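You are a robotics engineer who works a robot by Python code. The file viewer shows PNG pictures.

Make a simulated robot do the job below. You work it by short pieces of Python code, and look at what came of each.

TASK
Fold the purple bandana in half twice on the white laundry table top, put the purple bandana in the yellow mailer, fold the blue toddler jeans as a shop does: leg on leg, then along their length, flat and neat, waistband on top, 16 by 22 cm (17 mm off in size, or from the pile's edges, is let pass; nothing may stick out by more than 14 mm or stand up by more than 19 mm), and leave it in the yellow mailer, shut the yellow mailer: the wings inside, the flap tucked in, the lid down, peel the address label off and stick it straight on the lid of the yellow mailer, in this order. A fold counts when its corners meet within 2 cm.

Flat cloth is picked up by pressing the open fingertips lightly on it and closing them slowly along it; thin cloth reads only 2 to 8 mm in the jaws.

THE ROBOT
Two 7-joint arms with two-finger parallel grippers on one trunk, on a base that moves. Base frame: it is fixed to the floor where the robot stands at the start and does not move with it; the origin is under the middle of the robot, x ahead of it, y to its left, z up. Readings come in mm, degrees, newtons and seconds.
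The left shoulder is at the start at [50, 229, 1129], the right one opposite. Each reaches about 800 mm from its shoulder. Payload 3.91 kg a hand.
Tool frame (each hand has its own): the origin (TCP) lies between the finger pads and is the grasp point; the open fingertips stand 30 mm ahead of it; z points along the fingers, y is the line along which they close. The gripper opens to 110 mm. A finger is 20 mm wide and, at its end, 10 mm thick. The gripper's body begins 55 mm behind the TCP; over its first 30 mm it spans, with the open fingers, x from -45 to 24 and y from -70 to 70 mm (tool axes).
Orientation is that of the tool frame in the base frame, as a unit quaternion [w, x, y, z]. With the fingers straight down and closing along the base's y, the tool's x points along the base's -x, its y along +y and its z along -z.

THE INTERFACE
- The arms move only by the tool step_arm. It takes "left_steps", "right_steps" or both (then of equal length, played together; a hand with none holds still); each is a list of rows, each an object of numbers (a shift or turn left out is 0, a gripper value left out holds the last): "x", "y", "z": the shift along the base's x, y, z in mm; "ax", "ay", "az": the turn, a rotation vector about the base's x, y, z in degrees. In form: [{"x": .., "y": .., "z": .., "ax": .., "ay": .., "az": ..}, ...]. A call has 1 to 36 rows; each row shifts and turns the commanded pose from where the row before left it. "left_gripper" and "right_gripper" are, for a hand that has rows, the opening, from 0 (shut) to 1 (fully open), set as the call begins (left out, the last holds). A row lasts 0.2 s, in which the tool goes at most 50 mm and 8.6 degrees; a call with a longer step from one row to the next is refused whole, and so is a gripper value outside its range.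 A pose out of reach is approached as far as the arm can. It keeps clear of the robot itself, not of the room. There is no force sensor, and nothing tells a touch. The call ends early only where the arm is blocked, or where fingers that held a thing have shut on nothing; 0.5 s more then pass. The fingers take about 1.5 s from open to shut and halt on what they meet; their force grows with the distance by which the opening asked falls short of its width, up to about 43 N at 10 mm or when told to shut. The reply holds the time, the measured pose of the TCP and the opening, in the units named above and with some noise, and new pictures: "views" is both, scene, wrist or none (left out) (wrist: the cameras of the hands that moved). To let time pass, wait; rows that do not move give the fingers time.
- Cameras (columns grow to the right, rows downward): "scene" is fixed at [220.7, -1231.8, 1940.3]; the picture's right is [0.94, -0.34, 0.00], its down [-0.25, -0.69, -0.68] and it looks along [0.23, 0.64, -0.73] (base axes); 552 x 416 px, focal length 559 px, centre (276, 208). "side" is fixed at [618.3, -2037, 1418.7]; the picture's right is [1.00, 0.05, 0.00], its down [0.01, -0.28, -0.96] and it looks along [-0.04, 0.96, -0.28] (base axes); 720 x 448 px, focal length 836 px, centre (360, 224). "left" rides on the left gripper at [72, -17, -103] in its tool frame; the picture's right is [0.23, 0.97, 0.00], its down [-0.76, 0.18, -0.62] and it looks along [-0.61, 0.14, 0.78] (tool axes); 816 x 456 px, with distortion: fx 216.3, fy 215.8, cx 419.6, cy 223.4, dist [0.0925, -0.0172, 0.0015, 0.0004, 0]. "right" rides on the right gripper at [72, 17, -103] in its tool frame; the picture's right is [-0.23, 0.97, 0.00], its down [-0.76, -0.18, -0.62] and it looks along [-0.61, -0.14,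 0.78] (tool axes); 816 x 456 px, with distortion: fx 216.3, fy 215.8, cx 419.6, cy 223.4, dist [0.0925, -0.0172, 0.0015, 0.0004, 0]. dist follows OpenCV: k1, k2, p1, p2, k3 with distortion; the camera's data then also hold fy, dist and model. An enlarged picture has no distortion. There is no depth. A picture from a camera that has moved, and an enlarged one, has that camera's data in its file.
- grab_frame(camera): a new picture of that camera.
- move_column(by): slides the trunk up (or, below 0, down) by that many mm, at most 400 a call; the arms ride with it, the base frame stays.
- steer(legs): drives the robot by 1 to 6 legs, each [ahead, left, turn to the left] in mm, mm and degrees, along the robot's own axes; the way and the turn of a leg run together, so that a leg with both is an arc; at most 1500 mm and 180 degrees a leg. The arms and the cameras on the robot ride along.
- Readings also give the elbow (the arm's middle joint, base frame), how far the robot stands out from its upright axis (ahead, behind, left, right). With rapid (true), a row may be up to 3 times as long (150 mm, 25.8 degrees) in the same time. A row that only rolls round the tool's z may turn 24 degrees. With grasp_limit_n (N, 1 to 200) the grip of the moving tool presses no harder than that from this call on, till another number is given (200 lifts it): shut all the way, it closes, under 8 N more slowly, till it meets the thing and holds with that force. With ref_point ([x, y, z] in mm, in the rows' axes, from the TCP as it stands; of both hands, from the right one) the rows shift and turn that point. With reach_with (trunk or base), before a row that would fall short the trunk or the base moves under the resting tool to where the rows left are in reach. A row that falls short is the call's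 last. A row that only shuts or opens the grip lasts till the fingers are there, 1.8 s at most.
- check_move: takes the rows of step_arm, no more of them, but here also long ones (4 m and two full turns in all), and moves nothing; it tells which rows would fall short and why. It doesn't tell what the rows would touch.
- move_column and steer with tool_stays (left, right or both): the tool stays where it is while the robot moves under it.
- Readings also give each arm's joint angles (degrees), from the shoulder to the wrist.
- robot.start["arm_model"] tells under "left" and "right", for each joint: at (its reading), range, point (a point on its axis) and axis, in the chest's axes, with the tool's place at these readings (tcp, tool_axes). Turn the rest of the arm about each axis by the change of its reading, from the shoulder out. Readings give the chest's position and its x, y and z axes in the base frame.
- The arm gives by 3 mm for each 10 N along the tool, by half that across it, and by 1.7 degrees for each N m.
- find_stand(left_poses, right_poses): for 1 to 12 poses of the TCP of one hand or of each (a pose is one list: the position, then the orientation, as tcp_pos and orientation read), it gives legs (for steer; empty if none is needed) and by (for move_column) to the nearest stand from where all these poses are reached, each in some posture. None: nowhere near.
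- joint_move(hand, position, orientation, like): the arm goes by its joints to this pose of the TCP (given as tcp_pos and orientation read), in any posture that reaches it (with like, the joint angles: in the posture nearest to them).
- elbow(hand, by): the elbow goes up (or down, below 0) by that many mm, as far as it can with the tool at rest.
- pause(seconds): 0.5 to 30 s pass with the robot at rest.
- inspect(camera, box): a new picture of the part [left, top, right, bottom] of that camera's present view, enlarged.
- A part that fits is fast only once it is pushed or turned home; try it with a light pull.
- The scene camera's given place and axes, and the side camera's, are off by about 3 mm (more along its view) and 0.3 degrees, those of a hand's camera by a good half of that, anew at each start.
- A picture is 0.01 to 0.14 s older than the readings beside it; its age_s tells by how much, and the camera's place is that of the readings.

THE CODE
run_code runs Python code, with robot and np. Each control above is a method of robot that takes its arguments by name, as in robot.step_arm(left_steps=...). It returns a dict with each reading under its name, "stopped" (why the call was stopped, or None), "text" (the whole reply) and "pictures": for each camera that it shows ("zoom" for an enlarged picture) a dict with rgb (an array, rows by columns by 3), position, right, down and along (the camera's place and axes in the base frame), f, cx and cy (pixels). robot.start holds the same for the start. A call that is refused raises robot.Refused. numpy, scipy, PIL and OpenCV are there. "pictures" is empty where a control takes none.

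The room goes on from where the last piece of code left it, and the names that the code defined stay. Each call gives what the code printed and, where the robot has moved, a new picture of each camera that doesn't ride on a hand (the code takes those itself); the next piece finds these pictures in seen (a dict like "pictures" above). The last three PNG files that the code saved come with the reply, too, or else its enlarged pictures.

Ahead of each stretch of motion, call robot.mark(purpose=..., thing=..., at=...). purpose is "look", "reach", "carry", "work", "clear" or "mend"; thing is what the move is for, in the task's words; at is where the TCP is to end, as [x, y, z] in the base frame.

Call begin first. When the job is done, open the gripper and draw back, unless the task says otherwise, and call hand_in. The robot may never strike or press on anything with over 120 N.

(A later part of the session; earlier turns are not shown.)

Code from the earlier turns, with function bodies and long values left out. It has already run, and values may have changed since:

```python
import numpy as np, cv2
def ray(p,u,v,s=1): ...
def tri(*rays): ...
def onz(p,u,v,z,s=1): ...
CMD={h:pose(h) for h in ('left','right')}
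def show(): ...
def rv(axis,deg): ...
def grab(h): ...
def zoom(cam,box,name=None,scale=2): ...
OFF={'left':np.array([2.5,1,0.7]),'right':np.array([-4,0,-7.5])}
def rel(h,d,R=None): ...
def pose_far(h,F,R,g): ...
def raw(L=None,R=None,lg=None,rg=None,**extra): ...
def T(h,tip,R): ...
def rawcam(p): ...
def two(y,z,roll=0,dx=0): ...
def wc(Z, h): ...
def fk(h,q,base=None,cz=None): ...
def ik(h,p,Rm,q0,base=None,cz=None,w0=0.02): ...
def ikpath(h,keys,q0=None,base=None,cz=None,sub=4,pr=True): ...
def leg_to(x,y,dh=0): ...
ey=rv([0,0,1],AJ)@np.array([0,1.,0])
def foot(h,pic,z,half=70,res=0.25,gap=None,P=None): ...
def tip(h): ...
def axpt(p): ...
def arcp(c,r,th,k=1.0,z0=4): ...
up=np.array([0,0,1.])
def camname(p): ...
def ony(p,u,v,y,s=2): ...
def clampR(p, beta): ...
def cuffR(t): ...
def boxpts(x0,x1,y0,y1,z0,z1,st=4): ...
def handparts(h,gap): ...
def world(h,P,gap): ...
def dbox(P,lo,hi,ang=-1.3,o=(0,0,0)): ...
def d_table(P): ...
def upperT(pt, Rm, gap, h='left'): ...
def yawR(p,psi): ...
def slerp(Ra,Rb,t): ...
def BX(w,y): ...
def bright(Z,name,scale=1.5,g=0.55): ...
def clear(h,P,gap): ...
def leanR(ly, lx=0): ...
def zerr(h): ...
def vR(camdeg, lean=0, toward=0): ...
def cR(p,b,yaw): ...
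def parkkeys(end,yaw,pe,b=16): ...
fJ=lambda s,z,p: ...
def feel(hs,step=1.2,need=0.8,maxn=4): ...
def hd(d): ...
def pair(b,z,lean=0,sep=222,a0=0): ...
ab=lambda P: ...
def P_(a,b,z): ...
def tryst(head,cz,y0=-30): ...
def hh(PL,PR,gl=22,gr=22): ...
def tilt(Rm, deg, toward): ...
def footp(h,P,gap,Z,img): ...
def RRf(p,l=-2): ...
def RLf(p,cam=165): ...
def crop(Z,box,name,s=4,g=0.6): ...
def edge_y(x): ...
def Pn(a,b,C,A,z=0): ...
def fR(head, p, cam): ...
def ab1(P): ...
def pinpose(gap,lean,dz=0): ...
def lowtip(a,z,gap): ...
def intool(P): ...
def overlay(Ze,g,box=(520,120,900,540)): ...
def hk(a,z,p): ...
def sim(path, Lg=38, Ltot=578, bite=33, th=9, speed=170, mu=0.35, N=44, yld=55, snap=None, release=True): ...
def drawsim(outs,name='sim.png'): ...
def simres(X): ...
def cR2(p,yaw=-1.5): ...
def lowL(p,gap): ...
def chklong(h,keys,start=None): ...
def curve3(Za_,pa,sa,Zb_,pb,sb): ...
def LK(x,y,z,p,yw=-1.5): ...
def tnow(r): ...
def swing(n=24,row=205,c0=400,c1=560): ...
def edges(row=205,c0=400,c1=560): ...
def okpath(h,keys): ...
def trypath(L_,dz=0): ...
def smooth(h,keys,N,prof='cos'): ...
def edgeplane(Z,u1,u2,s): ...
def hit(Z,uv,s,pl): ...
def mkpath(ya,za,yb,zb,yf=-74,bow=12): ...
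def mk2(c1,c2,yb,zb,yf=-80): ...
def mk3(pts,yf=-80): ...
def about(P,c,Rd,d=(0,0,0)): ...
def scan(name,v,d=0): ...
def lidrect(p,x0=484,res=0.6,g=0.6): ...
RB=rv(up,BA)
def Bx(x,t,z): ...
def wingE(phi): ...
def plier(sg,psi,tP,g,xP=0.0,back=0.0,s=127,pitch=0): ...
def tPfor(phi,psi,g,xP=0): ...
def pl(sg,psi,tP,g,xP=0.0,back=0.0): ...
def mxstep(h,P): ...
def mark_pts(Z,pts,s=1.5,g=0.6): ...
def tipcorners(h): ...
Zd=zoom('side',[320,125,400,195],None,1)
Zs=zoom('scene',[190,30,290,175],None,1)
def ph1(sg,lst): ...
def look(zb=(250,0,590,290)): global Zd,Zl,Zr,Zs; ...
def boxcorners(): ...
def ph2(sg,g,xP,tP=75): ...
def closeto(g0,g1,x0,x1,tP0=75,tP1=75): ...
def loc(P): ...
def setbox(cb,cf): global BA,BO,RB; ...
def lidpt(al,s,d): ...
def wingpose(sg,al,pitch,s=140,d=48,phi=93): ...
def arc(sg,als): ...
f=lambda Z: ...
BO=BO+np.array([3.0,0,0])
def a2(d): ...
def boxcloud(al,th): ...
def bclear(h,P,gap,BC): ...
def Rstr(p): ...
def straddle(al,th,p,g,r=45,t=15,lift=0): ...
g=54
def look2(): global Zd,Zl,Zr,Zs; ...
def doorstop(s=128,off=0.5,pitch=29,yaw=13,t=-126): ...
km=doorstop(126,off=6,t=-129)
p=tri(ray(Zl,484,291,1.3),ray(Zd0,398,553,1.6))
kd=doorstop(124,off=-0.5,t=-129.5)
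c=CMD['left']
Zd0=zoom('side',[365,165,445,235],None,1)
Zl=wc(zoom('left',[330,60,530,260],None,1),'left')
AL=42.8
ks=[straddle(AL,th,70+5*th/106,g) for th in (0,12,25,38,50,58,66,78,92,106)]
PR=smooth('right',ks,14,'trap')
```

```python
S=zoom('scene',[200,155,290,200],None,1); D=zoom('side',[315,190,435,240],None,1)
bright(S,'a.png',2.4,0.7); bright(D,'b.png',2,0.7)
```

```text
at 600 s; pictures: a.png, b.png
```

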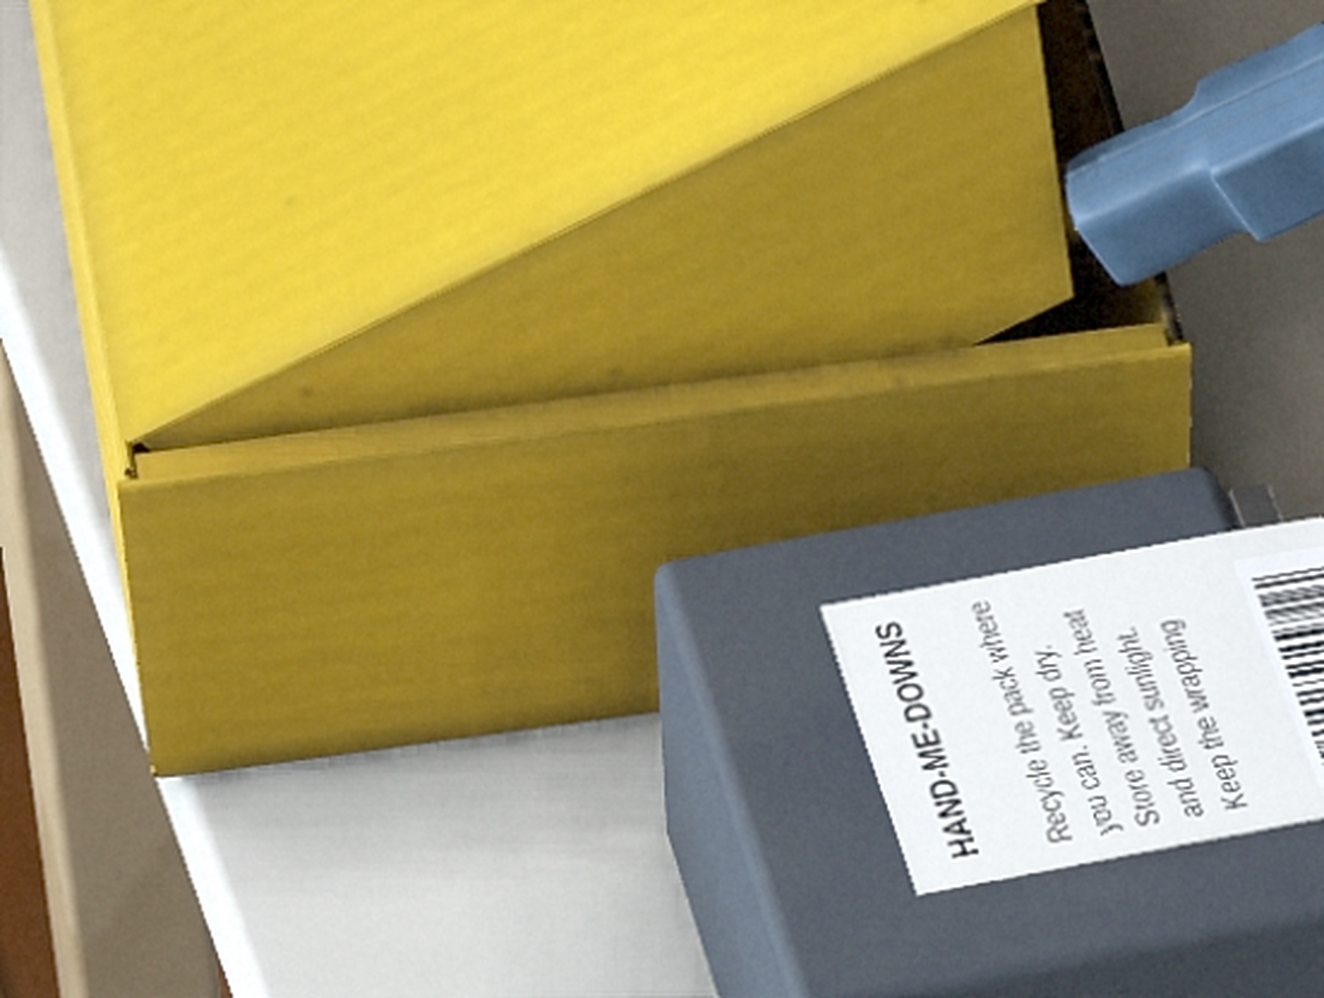

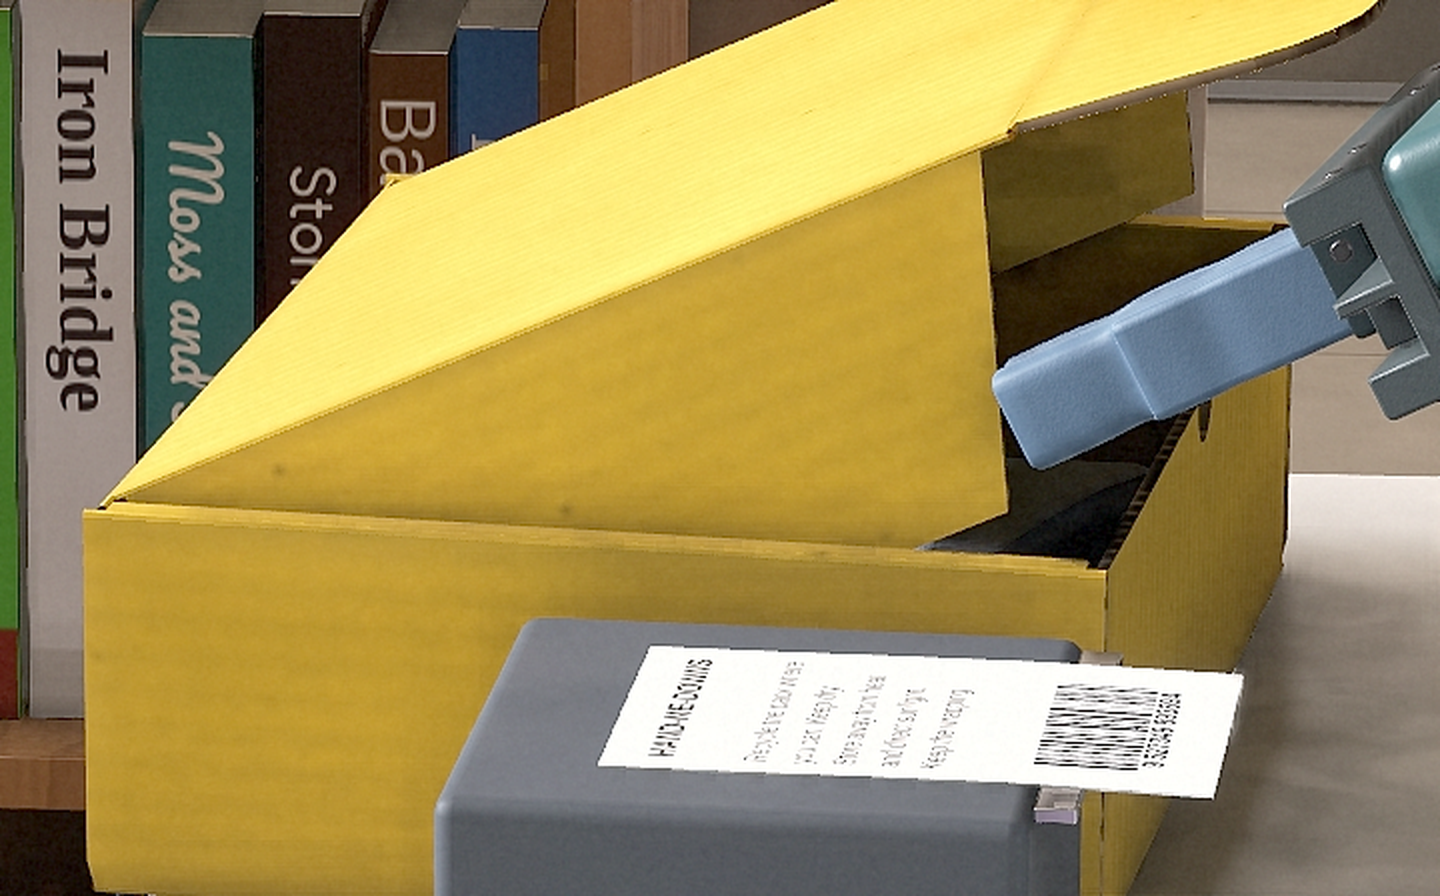

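```python
cb=tri(ray(S,118,482,2.4),ray(D,83,511,2)); cf=tri(ray(S,1190,345,2.4),ray(D,1108,571,2)); print(cb,cf)
setbox(cb[0],cf[0])
c1=tri(ray(Zs,590,492,2),ray(Zd,716,484,2)); print(loc(c1[0]).round(1),c1[1],np.degrees(np.arctan2(loc(c1[0])[2],loc(c1[0])[0])))
c2=loc(hit(D,(1335,35),2,(Bx(0,-122,0),RB[:,1]))); print('flap side',c2.round(1),np.degrees(np.arctan2(c2[2]-loc(c1[0])[2],c2[0]-loc(c1[0])[0])))
print('wing corner',loc(tri(ray(S,1072,295,2.4),ray(D,1008,511,2))[0]).round(1))
print('left tip',loc(tip('left')).round(1),'right tip',loc(tip('right')).round(1))
print('label corners',[onz(S,*uv,854,2.4).round(1) for uv in [(820,605),(917,893)]])
```

```text
(array([ 430. , -117.6,  858.4]), [0.4, 0.4]) (array([ 634.1, -149.5,  858.3]), [0.1, 0.1])
BO [452.2  18.4 858.5] BA -8.74 len 206.6
[ 182.9 -122.4   83.4] [0.3, 0.3] 24.510680757045034
flap side [ 245.3 -122.5  105.5] 19.518805025717192
wing corner [ 183.9 -129.1    8.2]
left tip [ 188.2 -132.    27.1] right tip [170.1  10.5 102.2]
label corners [array([ 546. , -188.7,  854. ]), array([ 539.2, -264.6,  854. ])]
at 600 s; pictures: none, as the robot has not moved
```

```python
RL_=CMD['left'][1]
kh1=T('left',Bx(194,-110,24),RL_); kh2=T('left',Bx(183,-108,8),RL_); kh3=T('left',Bx(183,-108,-0.5),RL_)
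BC=boxcloud(24.5,3)
for k in (kh1,kh2,kh3): print(bclear('left',k,0,BC))
kp=(kh3[0]+np.array([53,3,0]),RL_)
print(okpath('left',[kh1,kh2,kh3,kp])[:300])
```

```text
{'lid': (47, 'f-'), 'flap': (24, 'rail'), 'wings': (12, 'f-'), 'walls': (15, 'f+'), 'disp': (41, 'f-')}
{'lid': (54, 'f-'), 'flap': (16, 'cam'), 'wings': (9, 'f-'), 'walls': (6, 'f+'), 'disp': (35, 'f-')}
{'lid': (62, 'f-'), 'flap': (12, 'cam'), 'wings': (9, 'f-'), 'walls': (1, 'f+'), 'disp': (32, 'f-')}
every row is in reach
at 600 s; pictures: scene, side
```

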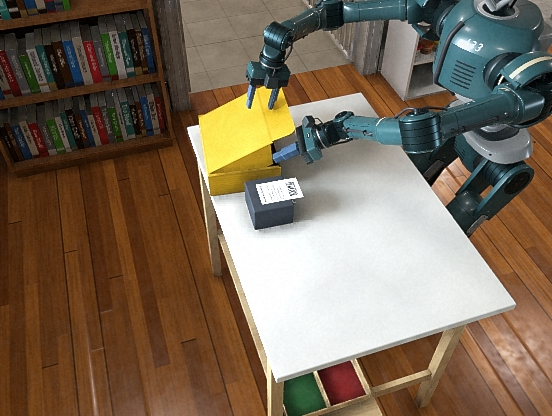

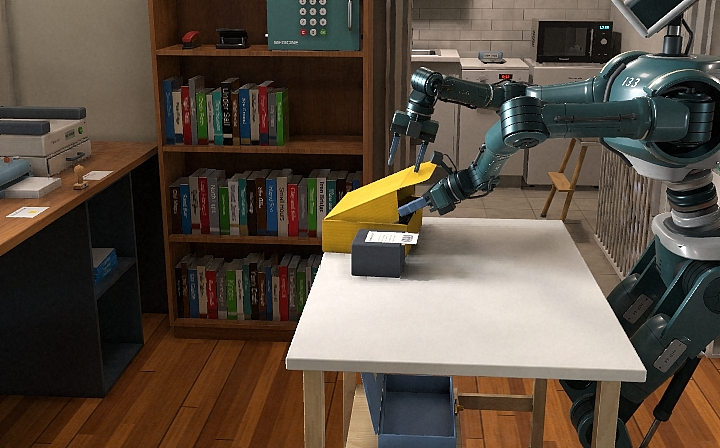

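```python
look2(); show()
print(loc(tip('left')).round(1), loc(tip('right')).round(1))
for k in (kh1,kh2,kh3,kp): print(loc(k[0]+30*k[1][:,2]+OFF['left']).round(1))
```

```text
left [ 647.  -146.   899.4] err [0.7 0.8 0.6] [-0.1  0.  -0.1] gap 0.0 elb [850.0, -439.0, 1153.0] q [90.4, 9.1, -122.5, 91.4, -163.6, 58.9, 112.4]
right [631.    4.3 997.3] err [ 1.  -1.1 -0.1] [-0.  -0.3 -0. ] gap 54.7 elb [908.9, 183.0, 1110.9] q [78.1, 29.0, -66.7, 77.2, -114.6, 93.6, 133.7]
t 600.2 base [1217.4, -193.2, 177.6] chest [1219.9, -192.9, 1161.2] out [640.0, 300.0, 330.0, 430.0] stopped None
[ 188.2 -132.    27.1] [170.1  10.5 102.2]
[ 194. -110.   24.]
[ 183. -108.    8.]
[ 183.  -108.    -0.5]
[234.9 -97.   -0.5]
at 600 s; pictures: c.png, a.png, b.png
```

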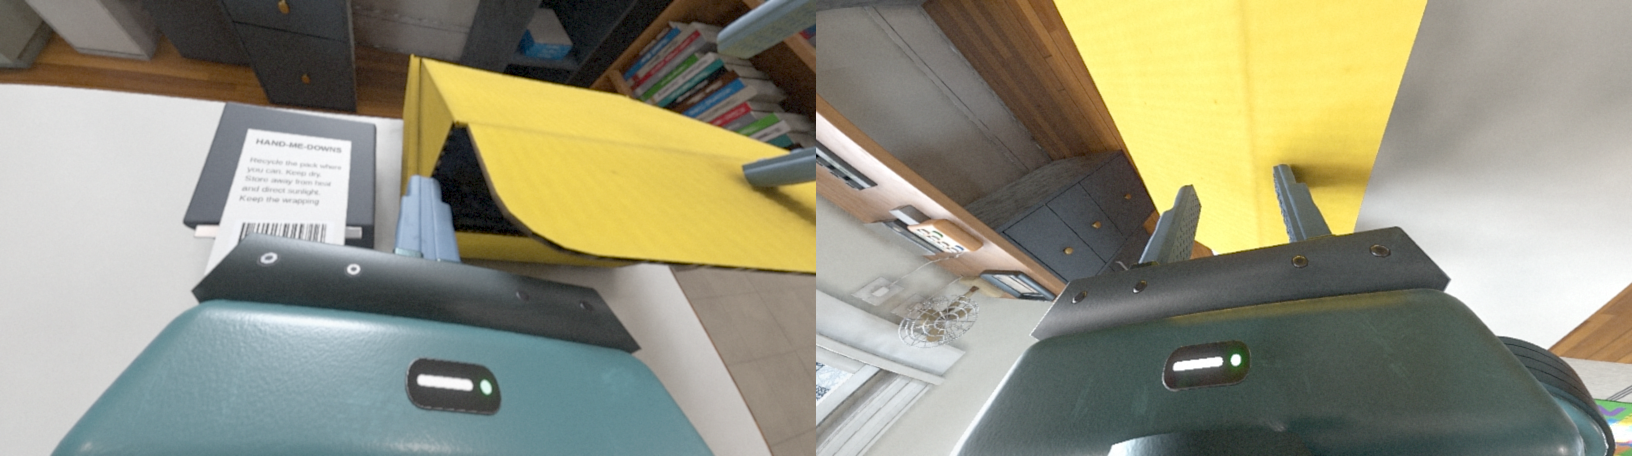

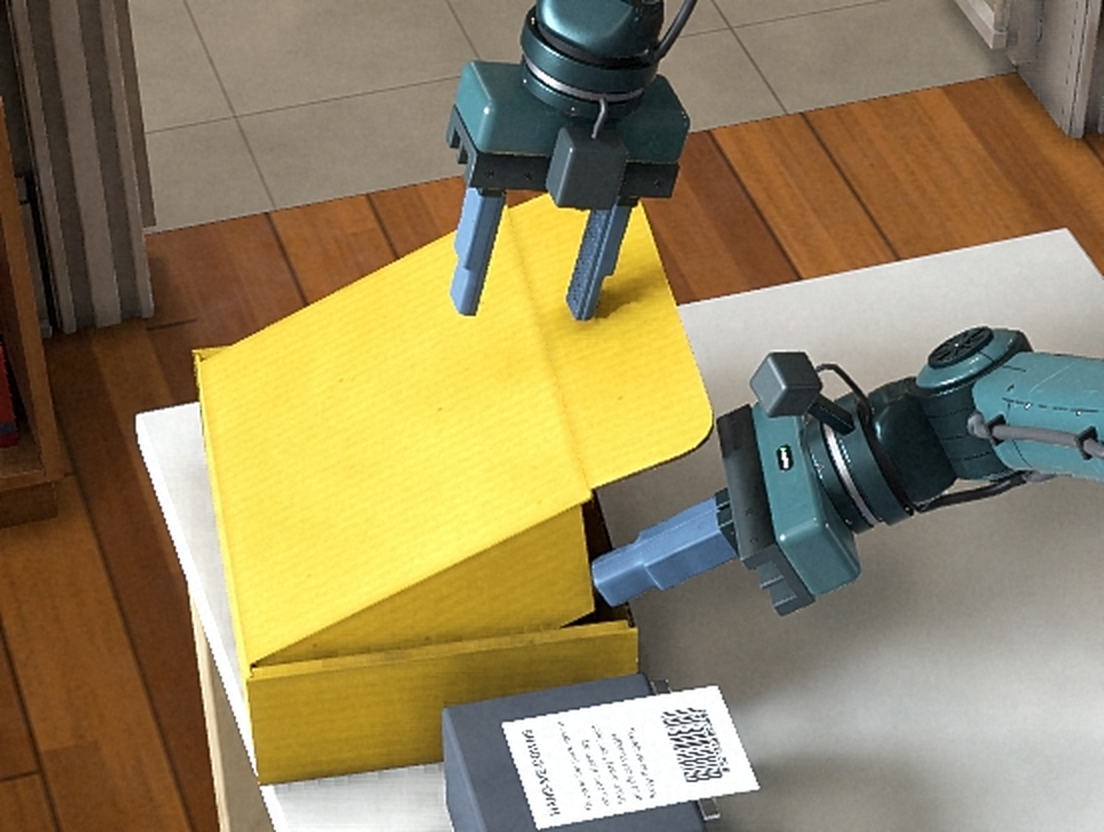

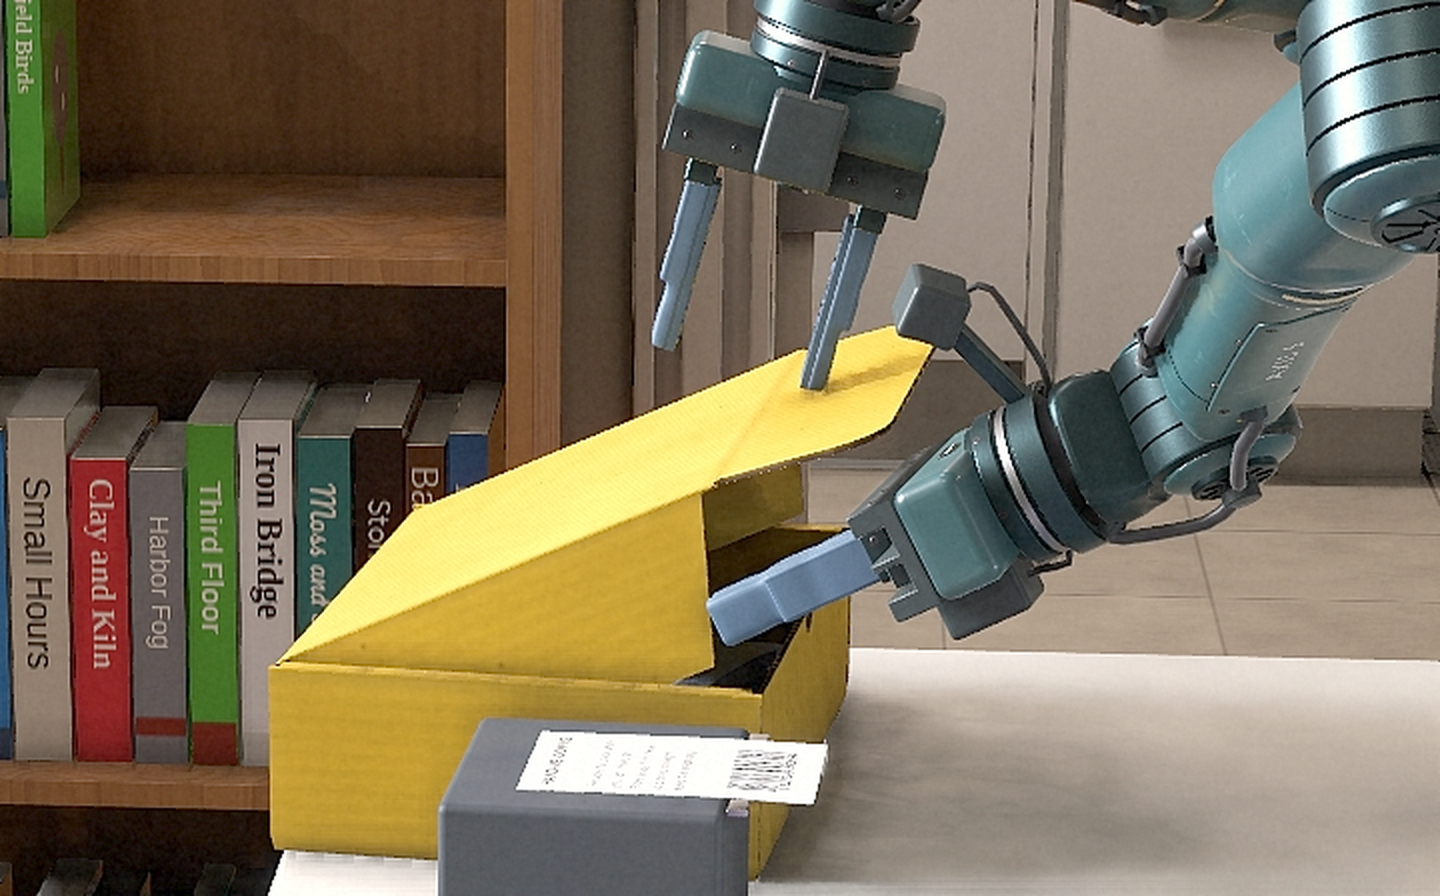

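```python
robot.mark(purpose='mend',thing='yellow mailer',at=[float(v) for v in kh3[0]])
PL=smooth('left',[kh1,kh2,kh3],12); PR=smooth('right',[rel('right',(4,0,25))],12)
print(mxstep('left',PL))
raw(L=PL,R=PR)
look2()
```

```text
(np.float64(8.7), np.float64(0.0))
left [ 645.9 -121.3  872.3] err [0.4 0.2 0.5] [-0.1 -0.2 -0. ] gap 0.0 elb [851.0, -409.0, 1133.1] q [87.0, 3.4, -124.0, 84.4, -164.3, 58.0, 114.4]
right [ 634.1    4.7 1021.8] err [ 0.1 -0.7 -0.6] [-0.  -0.1 -0. ] gap 54.4 elb [907.9, 183.9, 1121.9] q [80.3, 29.2, -65.7, 77.9, -113.4, 96.1, 134.0]
t 602.7 base [1217.4, -193.2, 177.6] chest [1219.7, -192.9, 1160.9] out [640.0, 300.0, 300.0, 440.0] stopped None
at 603 s; pictures: scene, side, c.png, a.png, b.png
```

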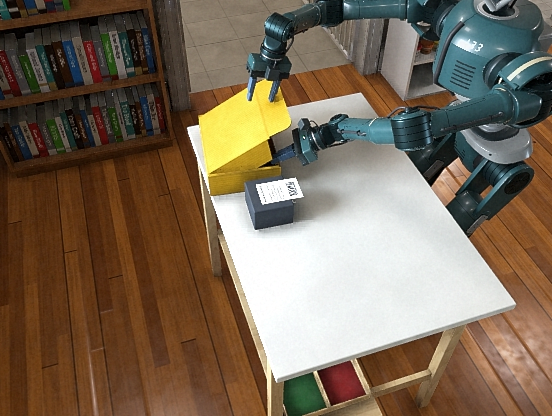

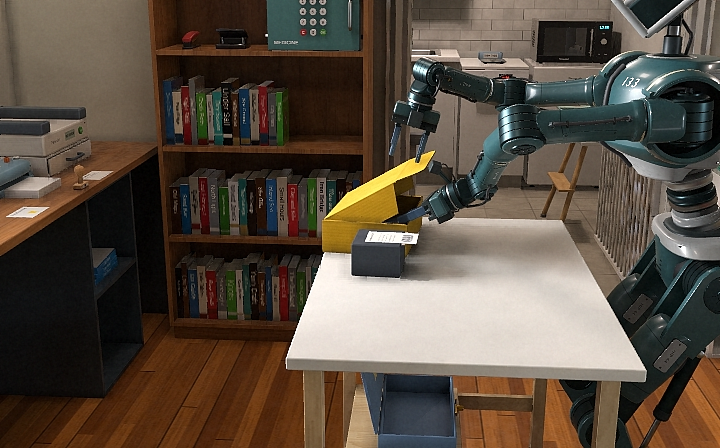

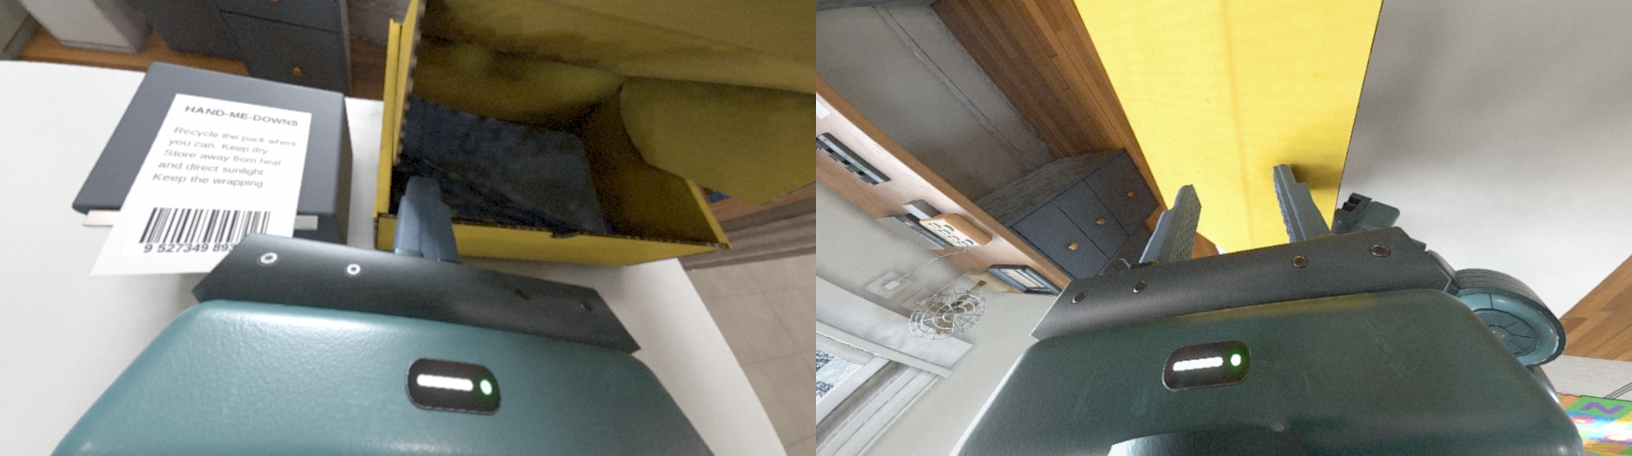

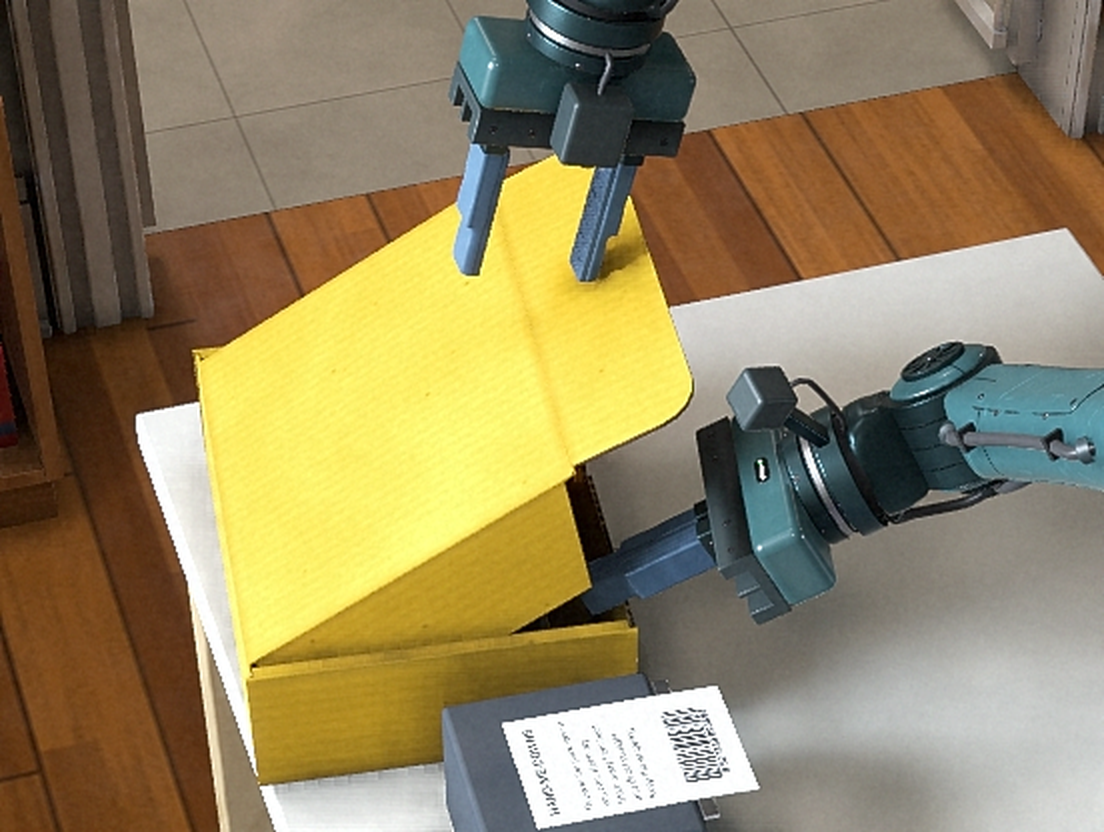

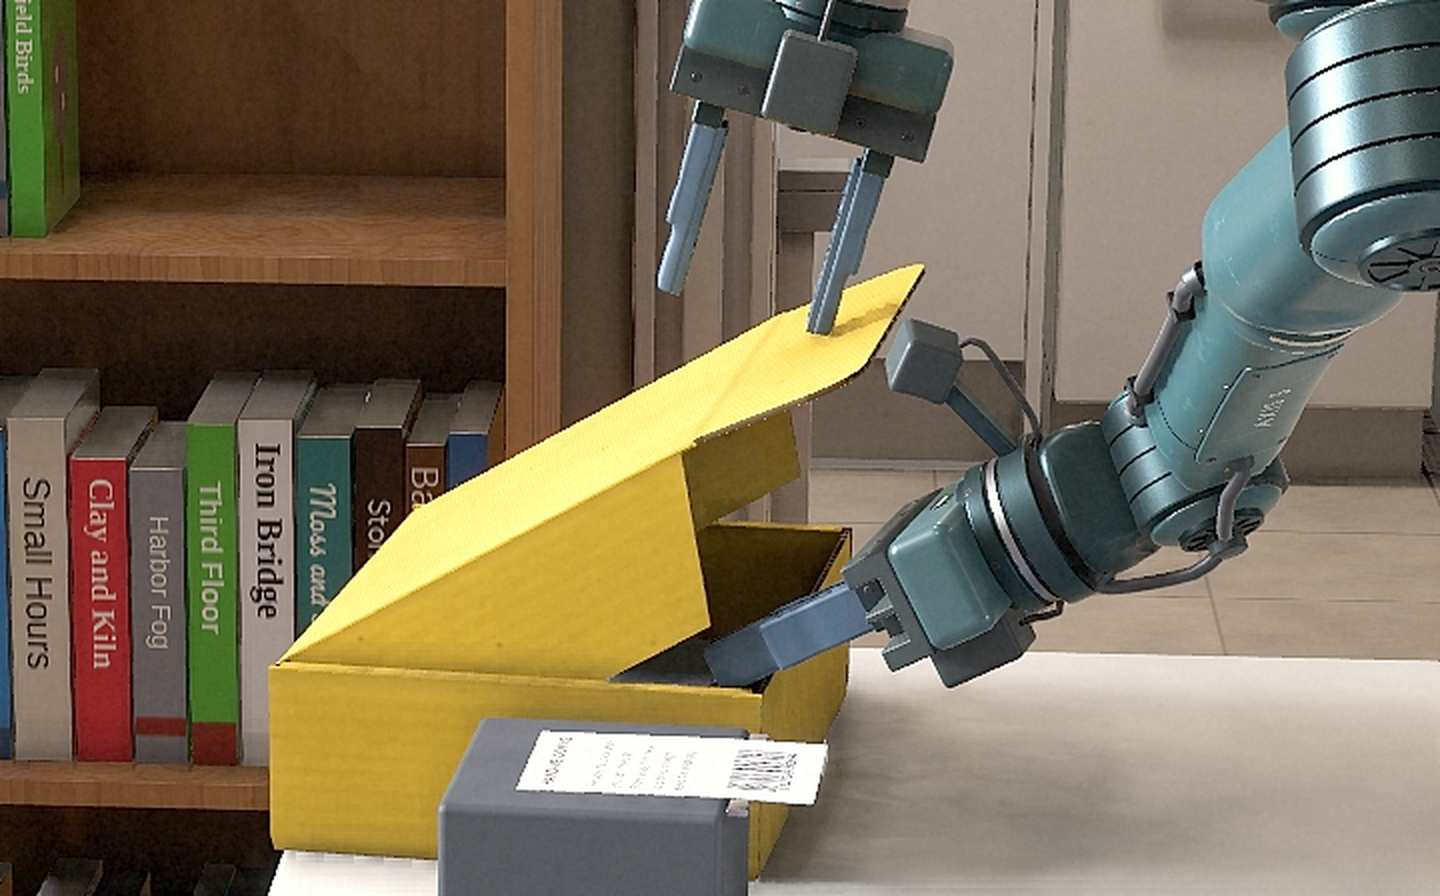

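```python
BOn=np.array([489,-2.5,858.5]); RBn=rv(up,-1.5)
Rd=RBn@RB.T
PRk=(BOn+Rd@(CMD['right'][0]-BO), Rd@CMD['right'][1])
print(PRk[0]-CMD['right'][0], okpath('right',[PRk])[:200])
robot.mark(purpose='mend',thing='yellow mailer',at=[float(v) for v in kp[0]])
kp2=(kp[0]+np.array([0,0,-0.5]),kp[1])
raw(L=smooth('left',[kp2],14),R=smooth('right',[PRk],14))
look2()
S=zoom('scene',[222,160,304,200],None,1); D=zoom('side',[335,188,435,230],None,1)
print(S['rgb'].shape,D['rgb'].shape)
```

```text
[36.96646098  2.17843419  0.        ] every row is in reach
left [ 697.7 -119.   872.9] err [-0.8 -0.5  1.6] [0.  0.4 0.2] gap 0.0 elb [850.9, -400.1, 1147.1] q [89.8, 1.6, -127.5, 94.6, -164.3, 67.1, 121.2]
right [ 671.4    6.3 1021.7] err [ 0.4 -1.3 -0.7] [-0.2  0.1  0.2] gap 54.4 elb [926.1, 211.8, 1113.9] q [78.1, 35.1, -64.5, 89.5, -110.6, 96.9, 132.0]
t 605.8 base [1217.4, -193.2, 177.6] chest [1219.9, -193.0, 1160.5] out [600.0, 300.0, 300.0, 460.0] stopped None
(416, 552, 3) (448, 720, 3)
at 606 s; pictures: scene, side, c.png, a.png, b.png
```

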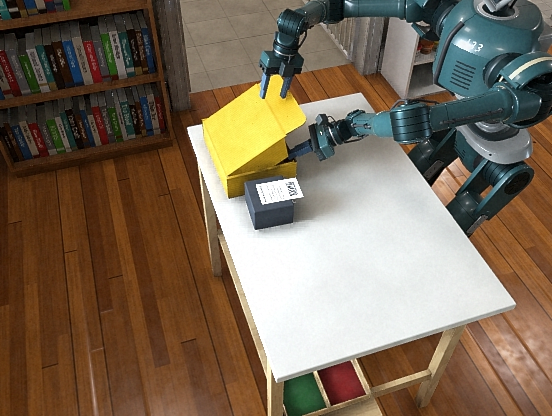

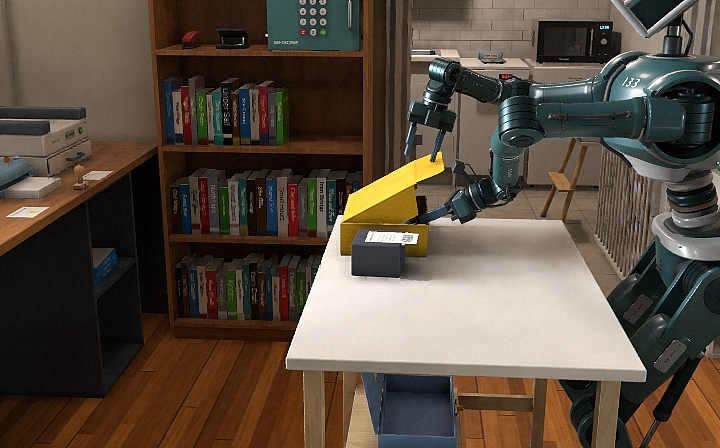

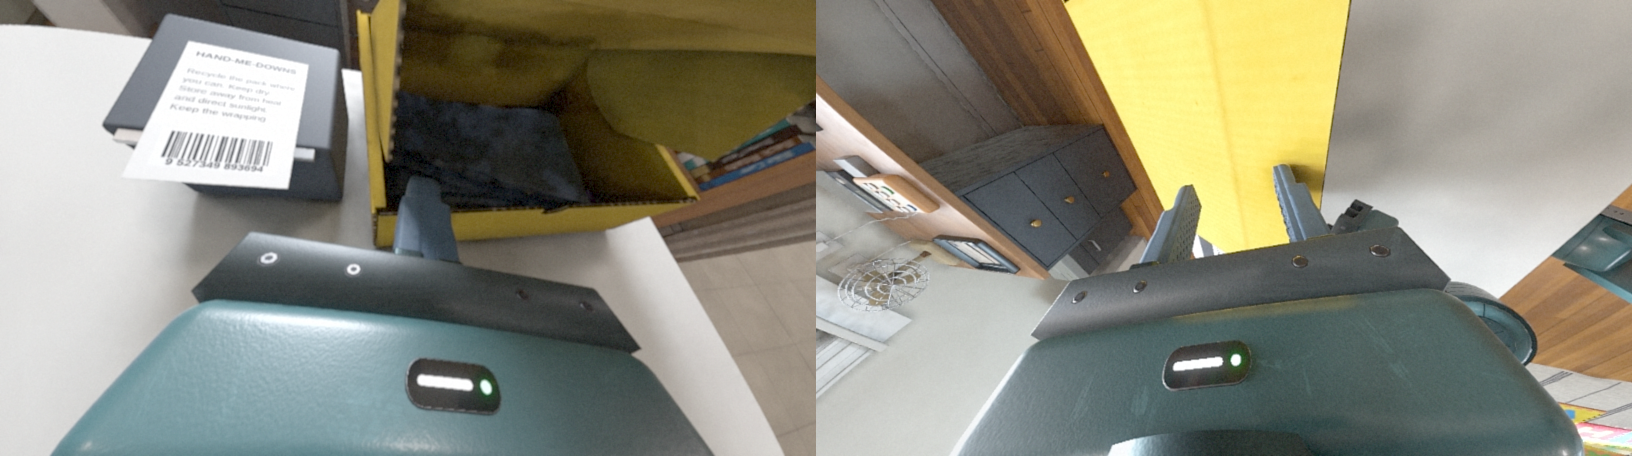

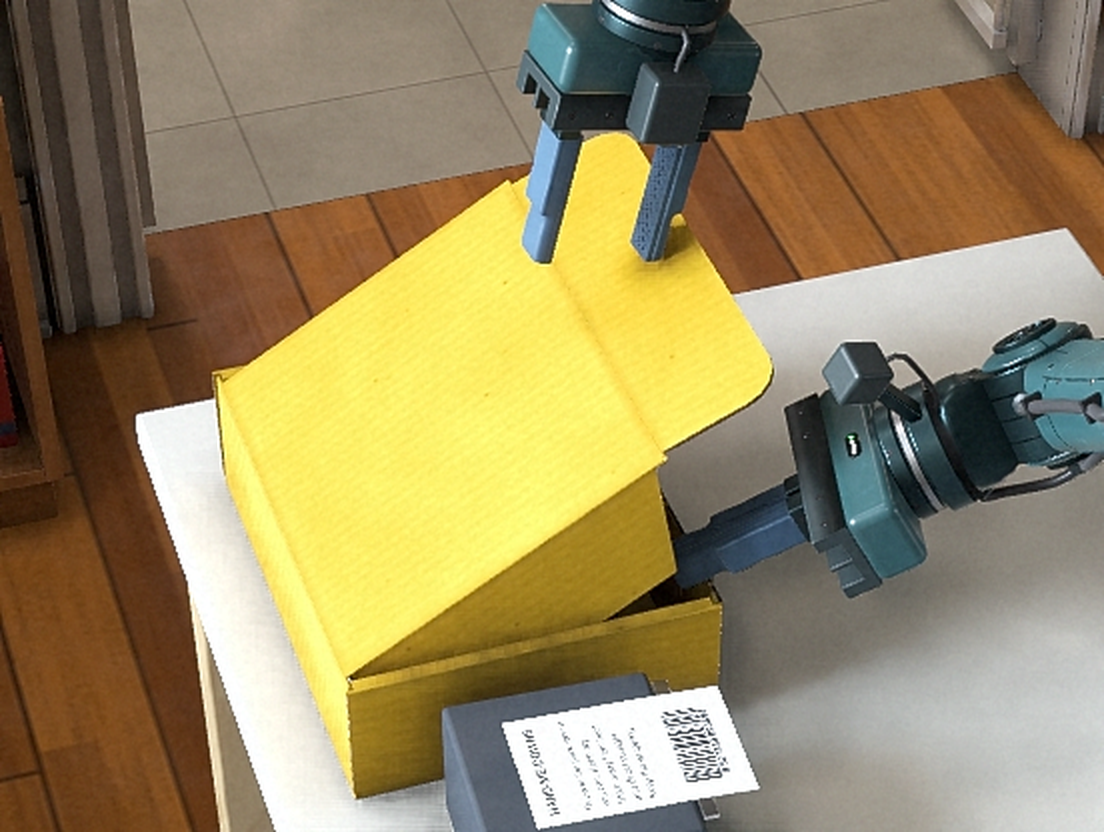

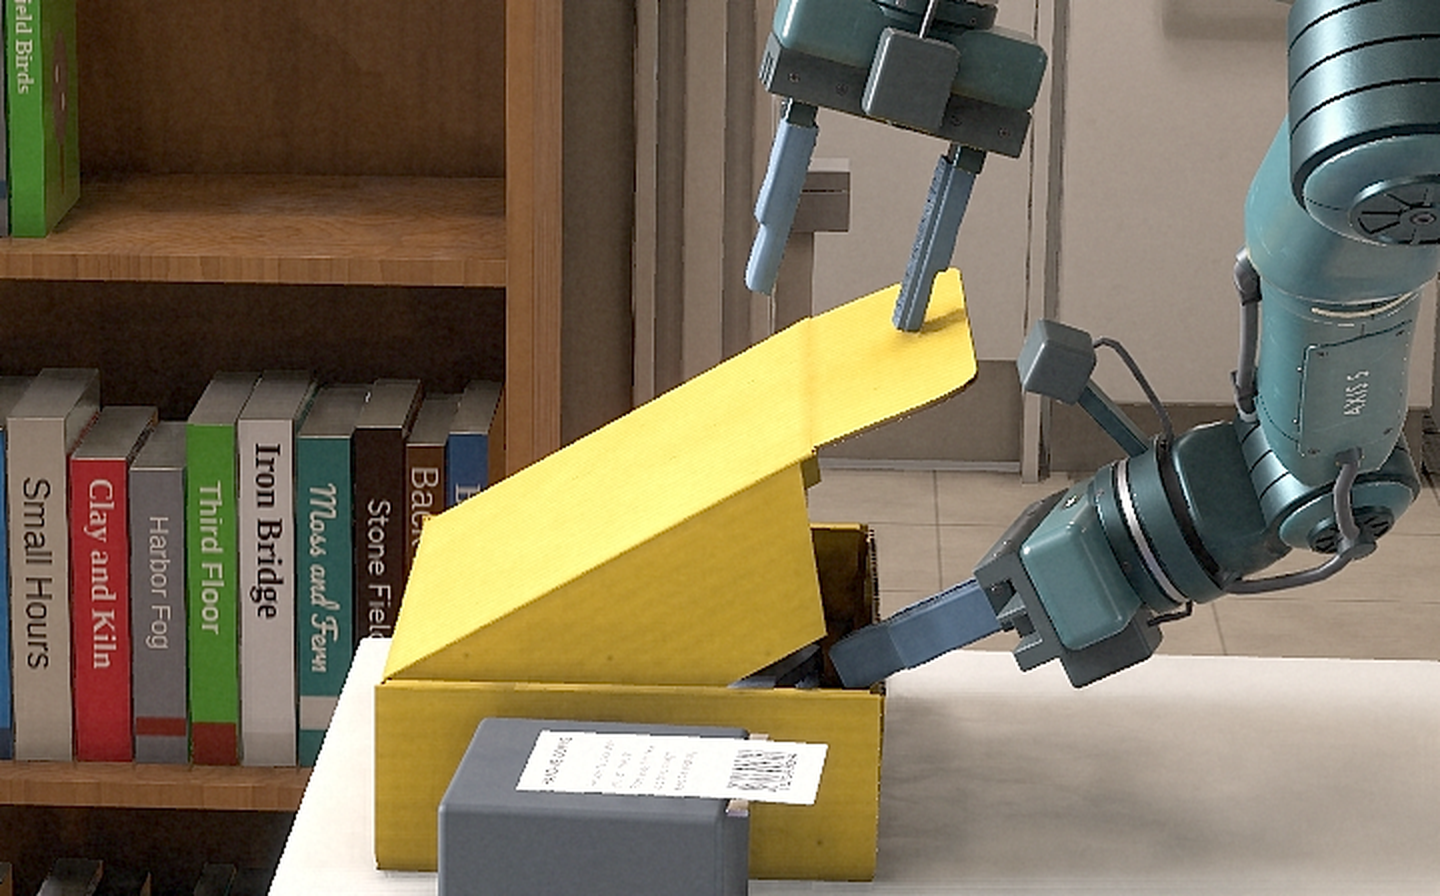

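```python
bright(S,'a.png',2,0.9); bright(D,'b.png',2,0.7)
```

```text
at 606 s; pictures: a.png, b.png
```

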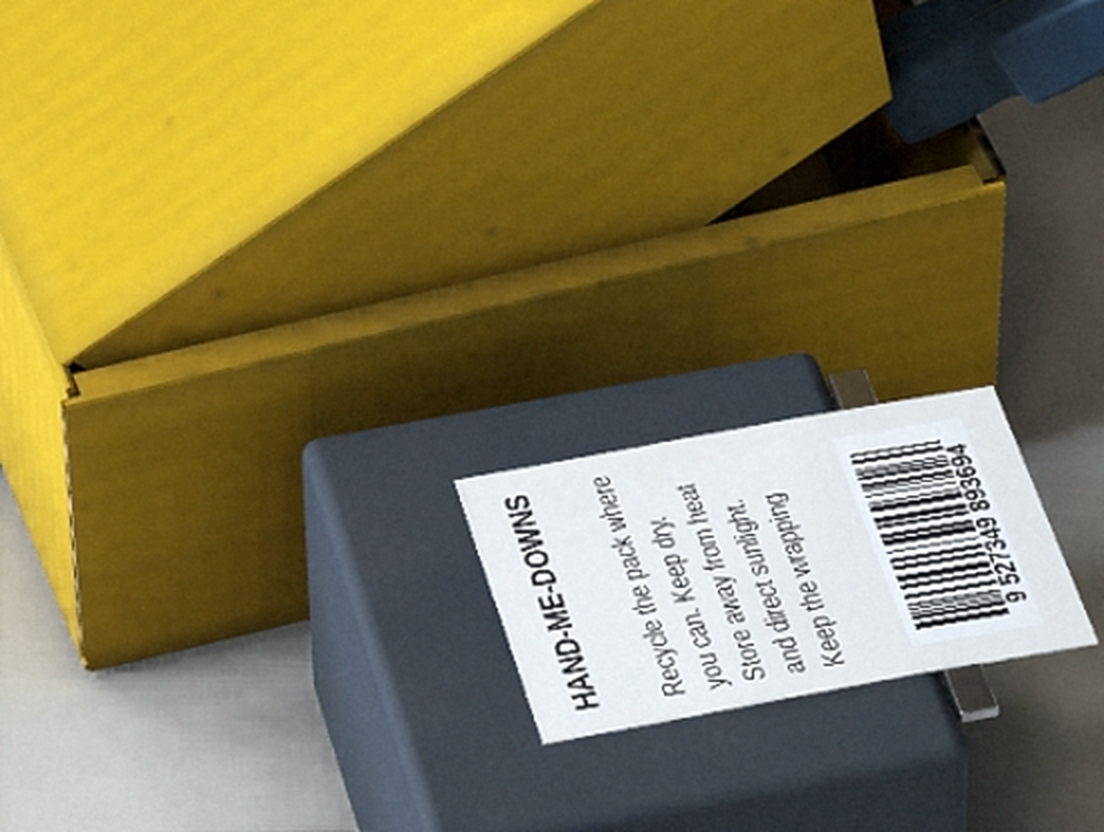

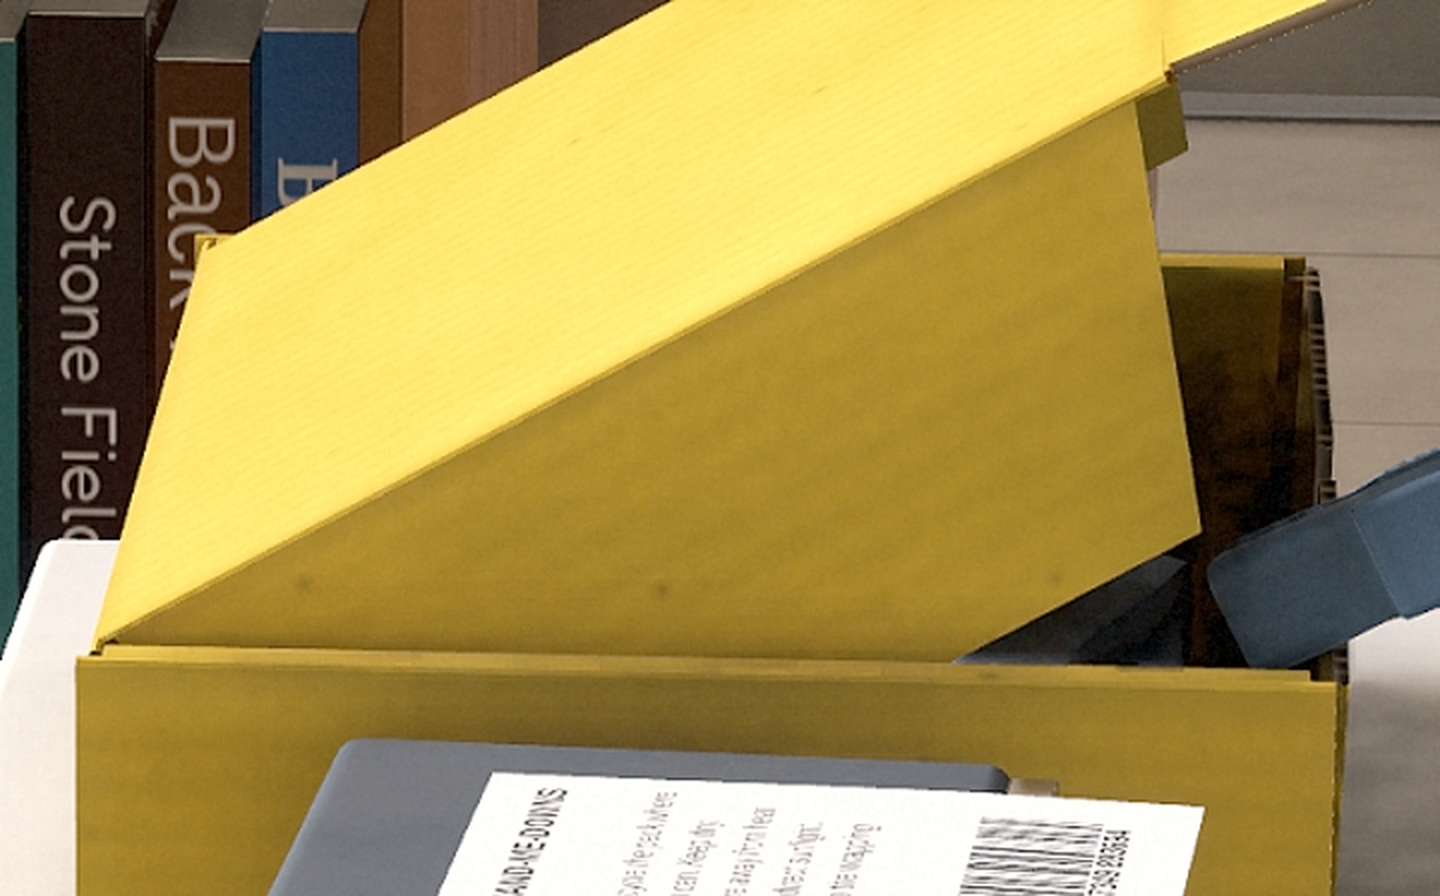

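```python
cb,e1=tri(ray(S,66,404,2),ray(D,78,658,2)); cf,e2=tri(ray(S,1003,183,2),ray(D,1336,684,2))
print(cb,e1,cf,e2)
setbox(cb,cf)
cc,e=tri(ray(Zs,666,457,2),ray(Zd,816,451,2)); l=loc(cc); print(l.round(1),e,np.degrees(np.arctan2(l[2],l[0]-2)))
cc=hit(Zs,(511,180),2,(Bx(0,127,0),RB@ey)); print(loc(cc).round(1))
cc,e=tri(ray(Zs,511,180,2),ray(Zd,809,318,2)); l=loc(cc); print(l.round(1),e,np.degrees(np.arctan2(l[2],l[0]-2)))
print(loc(tip('left')).round(1), loc(tip('right')).round(1))
for h in ('left','right'): print({k:(v.min(0).round(),v.max(0).round()) for k,v in handparts(h,0).items()})
```

```text
[ 476.4 -146.3  859.1] [0.1, 0.1] [ 682.3 -147.5  858.1] [0.0, 0.0]
BO [477.8  -8.6 858.5] BA -0.19 len 205.9
[ 176.8 -124.9   98.4] [0.0, 0.0] 29.37554918676729
[175.8 122.2 103.5]
[177.3 127.7  99.4] [0.7, 0.7] 29.561278642884268
[ 191.3 -104.6    0.7] [184.3  13.  126.6]
{'f+': (array([-11.,   0., -55.]), array([11., 15., 30.])), 'f-': (array([-11., -15., -55.]), array([11., -0., 30.])), 'rail': (array([ -24.,  -56., -112.]), array([ 24.,  56., -55.])), 'back': (array([-45., -16., -95.]), array([-20.,  16., -55.])), 'cam': (array([  58.,  -39., -140.]), array([100.,   5., -92.])), 'wrist': (array([ -40.,  -40., -230.]), array([  40.,   40., -112.]))}
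{'f+': (array([-11.,   0., -55.]), array([11., 15., 30.])), 'f-': (array([-11., -15., -55.]), array([11., -0., 30.])), 'rail': (array([ -24.,  -56., -112.]), array([ 24.,  56., -55.])), 'back': (array([-45., -16., -95.]), array([-20.,  16., -55.])), 'cam': (array([  58.,   -5., -140.]), array([100.,  39., -92.])), 'wrist': (array([ -40.,  -40., -230.]), array([  40.,   40., -112.]))}
at 606 s; pictures: none, as the robot has not moved
```

```python
BC=boxcloud(29.5,8)
def holdpose(xc,lean,cam=-90,dz=0,tin=-131.5):
    Rm=RB@vR(cam,lean,-90)
    # +y edge of the tip face at t=tin; face touches the wall's outer top edge (t=-138)
    l=np.radians(lean); e=np.array([tin,(tin+138)*np.tan(l)]); c=e-11*np.array([np.cos(l),np.sin(l)])
    return T('left',Bx(xc,c[0],c[1]+dz),Rm)
for cam in (-90,90):
  for lean in (8,15,22):
    for xc in (130,150):
        H=holdpose(xc,lean,cam)
        k1=T('left',Bx(232,-125,30),CMD['left'][1]); k2=T('left',Bx(205,-175,40),slerp(CMD['left'][1],H[1],0.55)); k3=holdpose(xc,lean,cam,15,-136)
        print(cam,lean,xc,okpath('left',[k1,k2,k3,H])[:160],bclear('left',H,40,BC),hh(H,CMD['right'],40,54))
```

```text
-90 8 130 every row is in reach {'lid': (5, 'back'), 'flap': (10, 'rail'), 'wings': (4, 'back'), 'walls': (1, 'f+'), 'disp': (9, 'f+')} (104, 'wrist', 'back')
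-90 8 150 every row is in reach {'lid': (1, 'back'), 'flap': (7, 'back'), 'wings': (2, 'back'), 'walls': (1, 'f+'), 'disp': (9, 'f+')} (102, 'wrist', 'back')
-90 15 130 every row is in reach {'lid': (7, 'back'), 'flap': (21, 'rail'), 'wings': (5, 'f+'), 'walls': (1, 'f+'), 'disp': (9, 'f+')} (127, 'wrist', 'back')
-90 15 150 every row is in reach {'lid': (1, 'back'), 'flap': (7, 'back'), 'wings': (2, 'back'), 'walls': (1, 'f+'), 'disp': (9, 'f+')} (125, 'wrist', 'back')
-90 22 130 every row is in reach {'lid': (12, 'back'), 'flap': (29, 'back'), 'wings': (5, 'f+'), 'walls': (1, 'f+'), 'disp': (9, 'f+')} (140, 'back', 'f-')
-90 22 150 every row is in reach {'lid': (6, 'back'), 'flap': (12, 'back'), 'wings': (5, 'back'), 'walls': (1, 'f+'), 'disp': (9, 'f+')} (140, 'back', 'f-')
90 8 130 every row is in reach {'lid': (5, 'rail'), 'flap': (10, 'rail'), 'wings': (4, 'rail'), 'walls': (1, 'f+'), 'disp': (9, 'f+')} (64, 'cam', 'f-')
90 8 150 every row is in reach {'lid': (5, 'rail'), 'flap': (10, 'rail'), 'wings': (4, 'rail'), 'walls': (1, 'f+'), 'disp': (9, 'f+')} (62, 'cam', 'f-')
90 15 130 every row is in reach {'lid': (15, 'rail'), 'flap': (21, 'rail'), 'wings': (5, 'f-'), 'walls': (1, 'f+'), 'disp': (9, 'f+')} (80, 'cam', 'f-')
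90 15 150 every row is in reach {'lid': (15, 'rail'), 'flap': (21, 'rail'), 'wings': (6, 'f-'), 'walls': (1, 'f+'), 'disp': (9, 'f+')} (76, 'cam', 'back')
90 22 130 left hand would fall short: row 3 (row 3: joint 3 at its end (1 is at the shoulder); short by 84.0 mm and 33.0 degrees; another posture of the arm reaches the l {'lid': (24, 'f-'), 'flap': (31, 'rail'), 'wings': (5, 'f-'), 'walls': (1, 'f+'), 'disp': (9, 'f+')} (98, 'cam', 'f-')
90 22 150 left hand would fall short: row 3 (row 3: joint 3 at its end (1 is at the shoulder); short by 69.0 mm and 33.0 degrees; another posture of the arm reaches the l {'lid': (25, 'rail'), 'flap': (31, 'rail'), 'wings': (5, 'f-'), 'walls': (1, 'f+'), 'disp': (9, 'f+')} (93, 'cam', 'back')
at 606 s; pictures: scene, side
```

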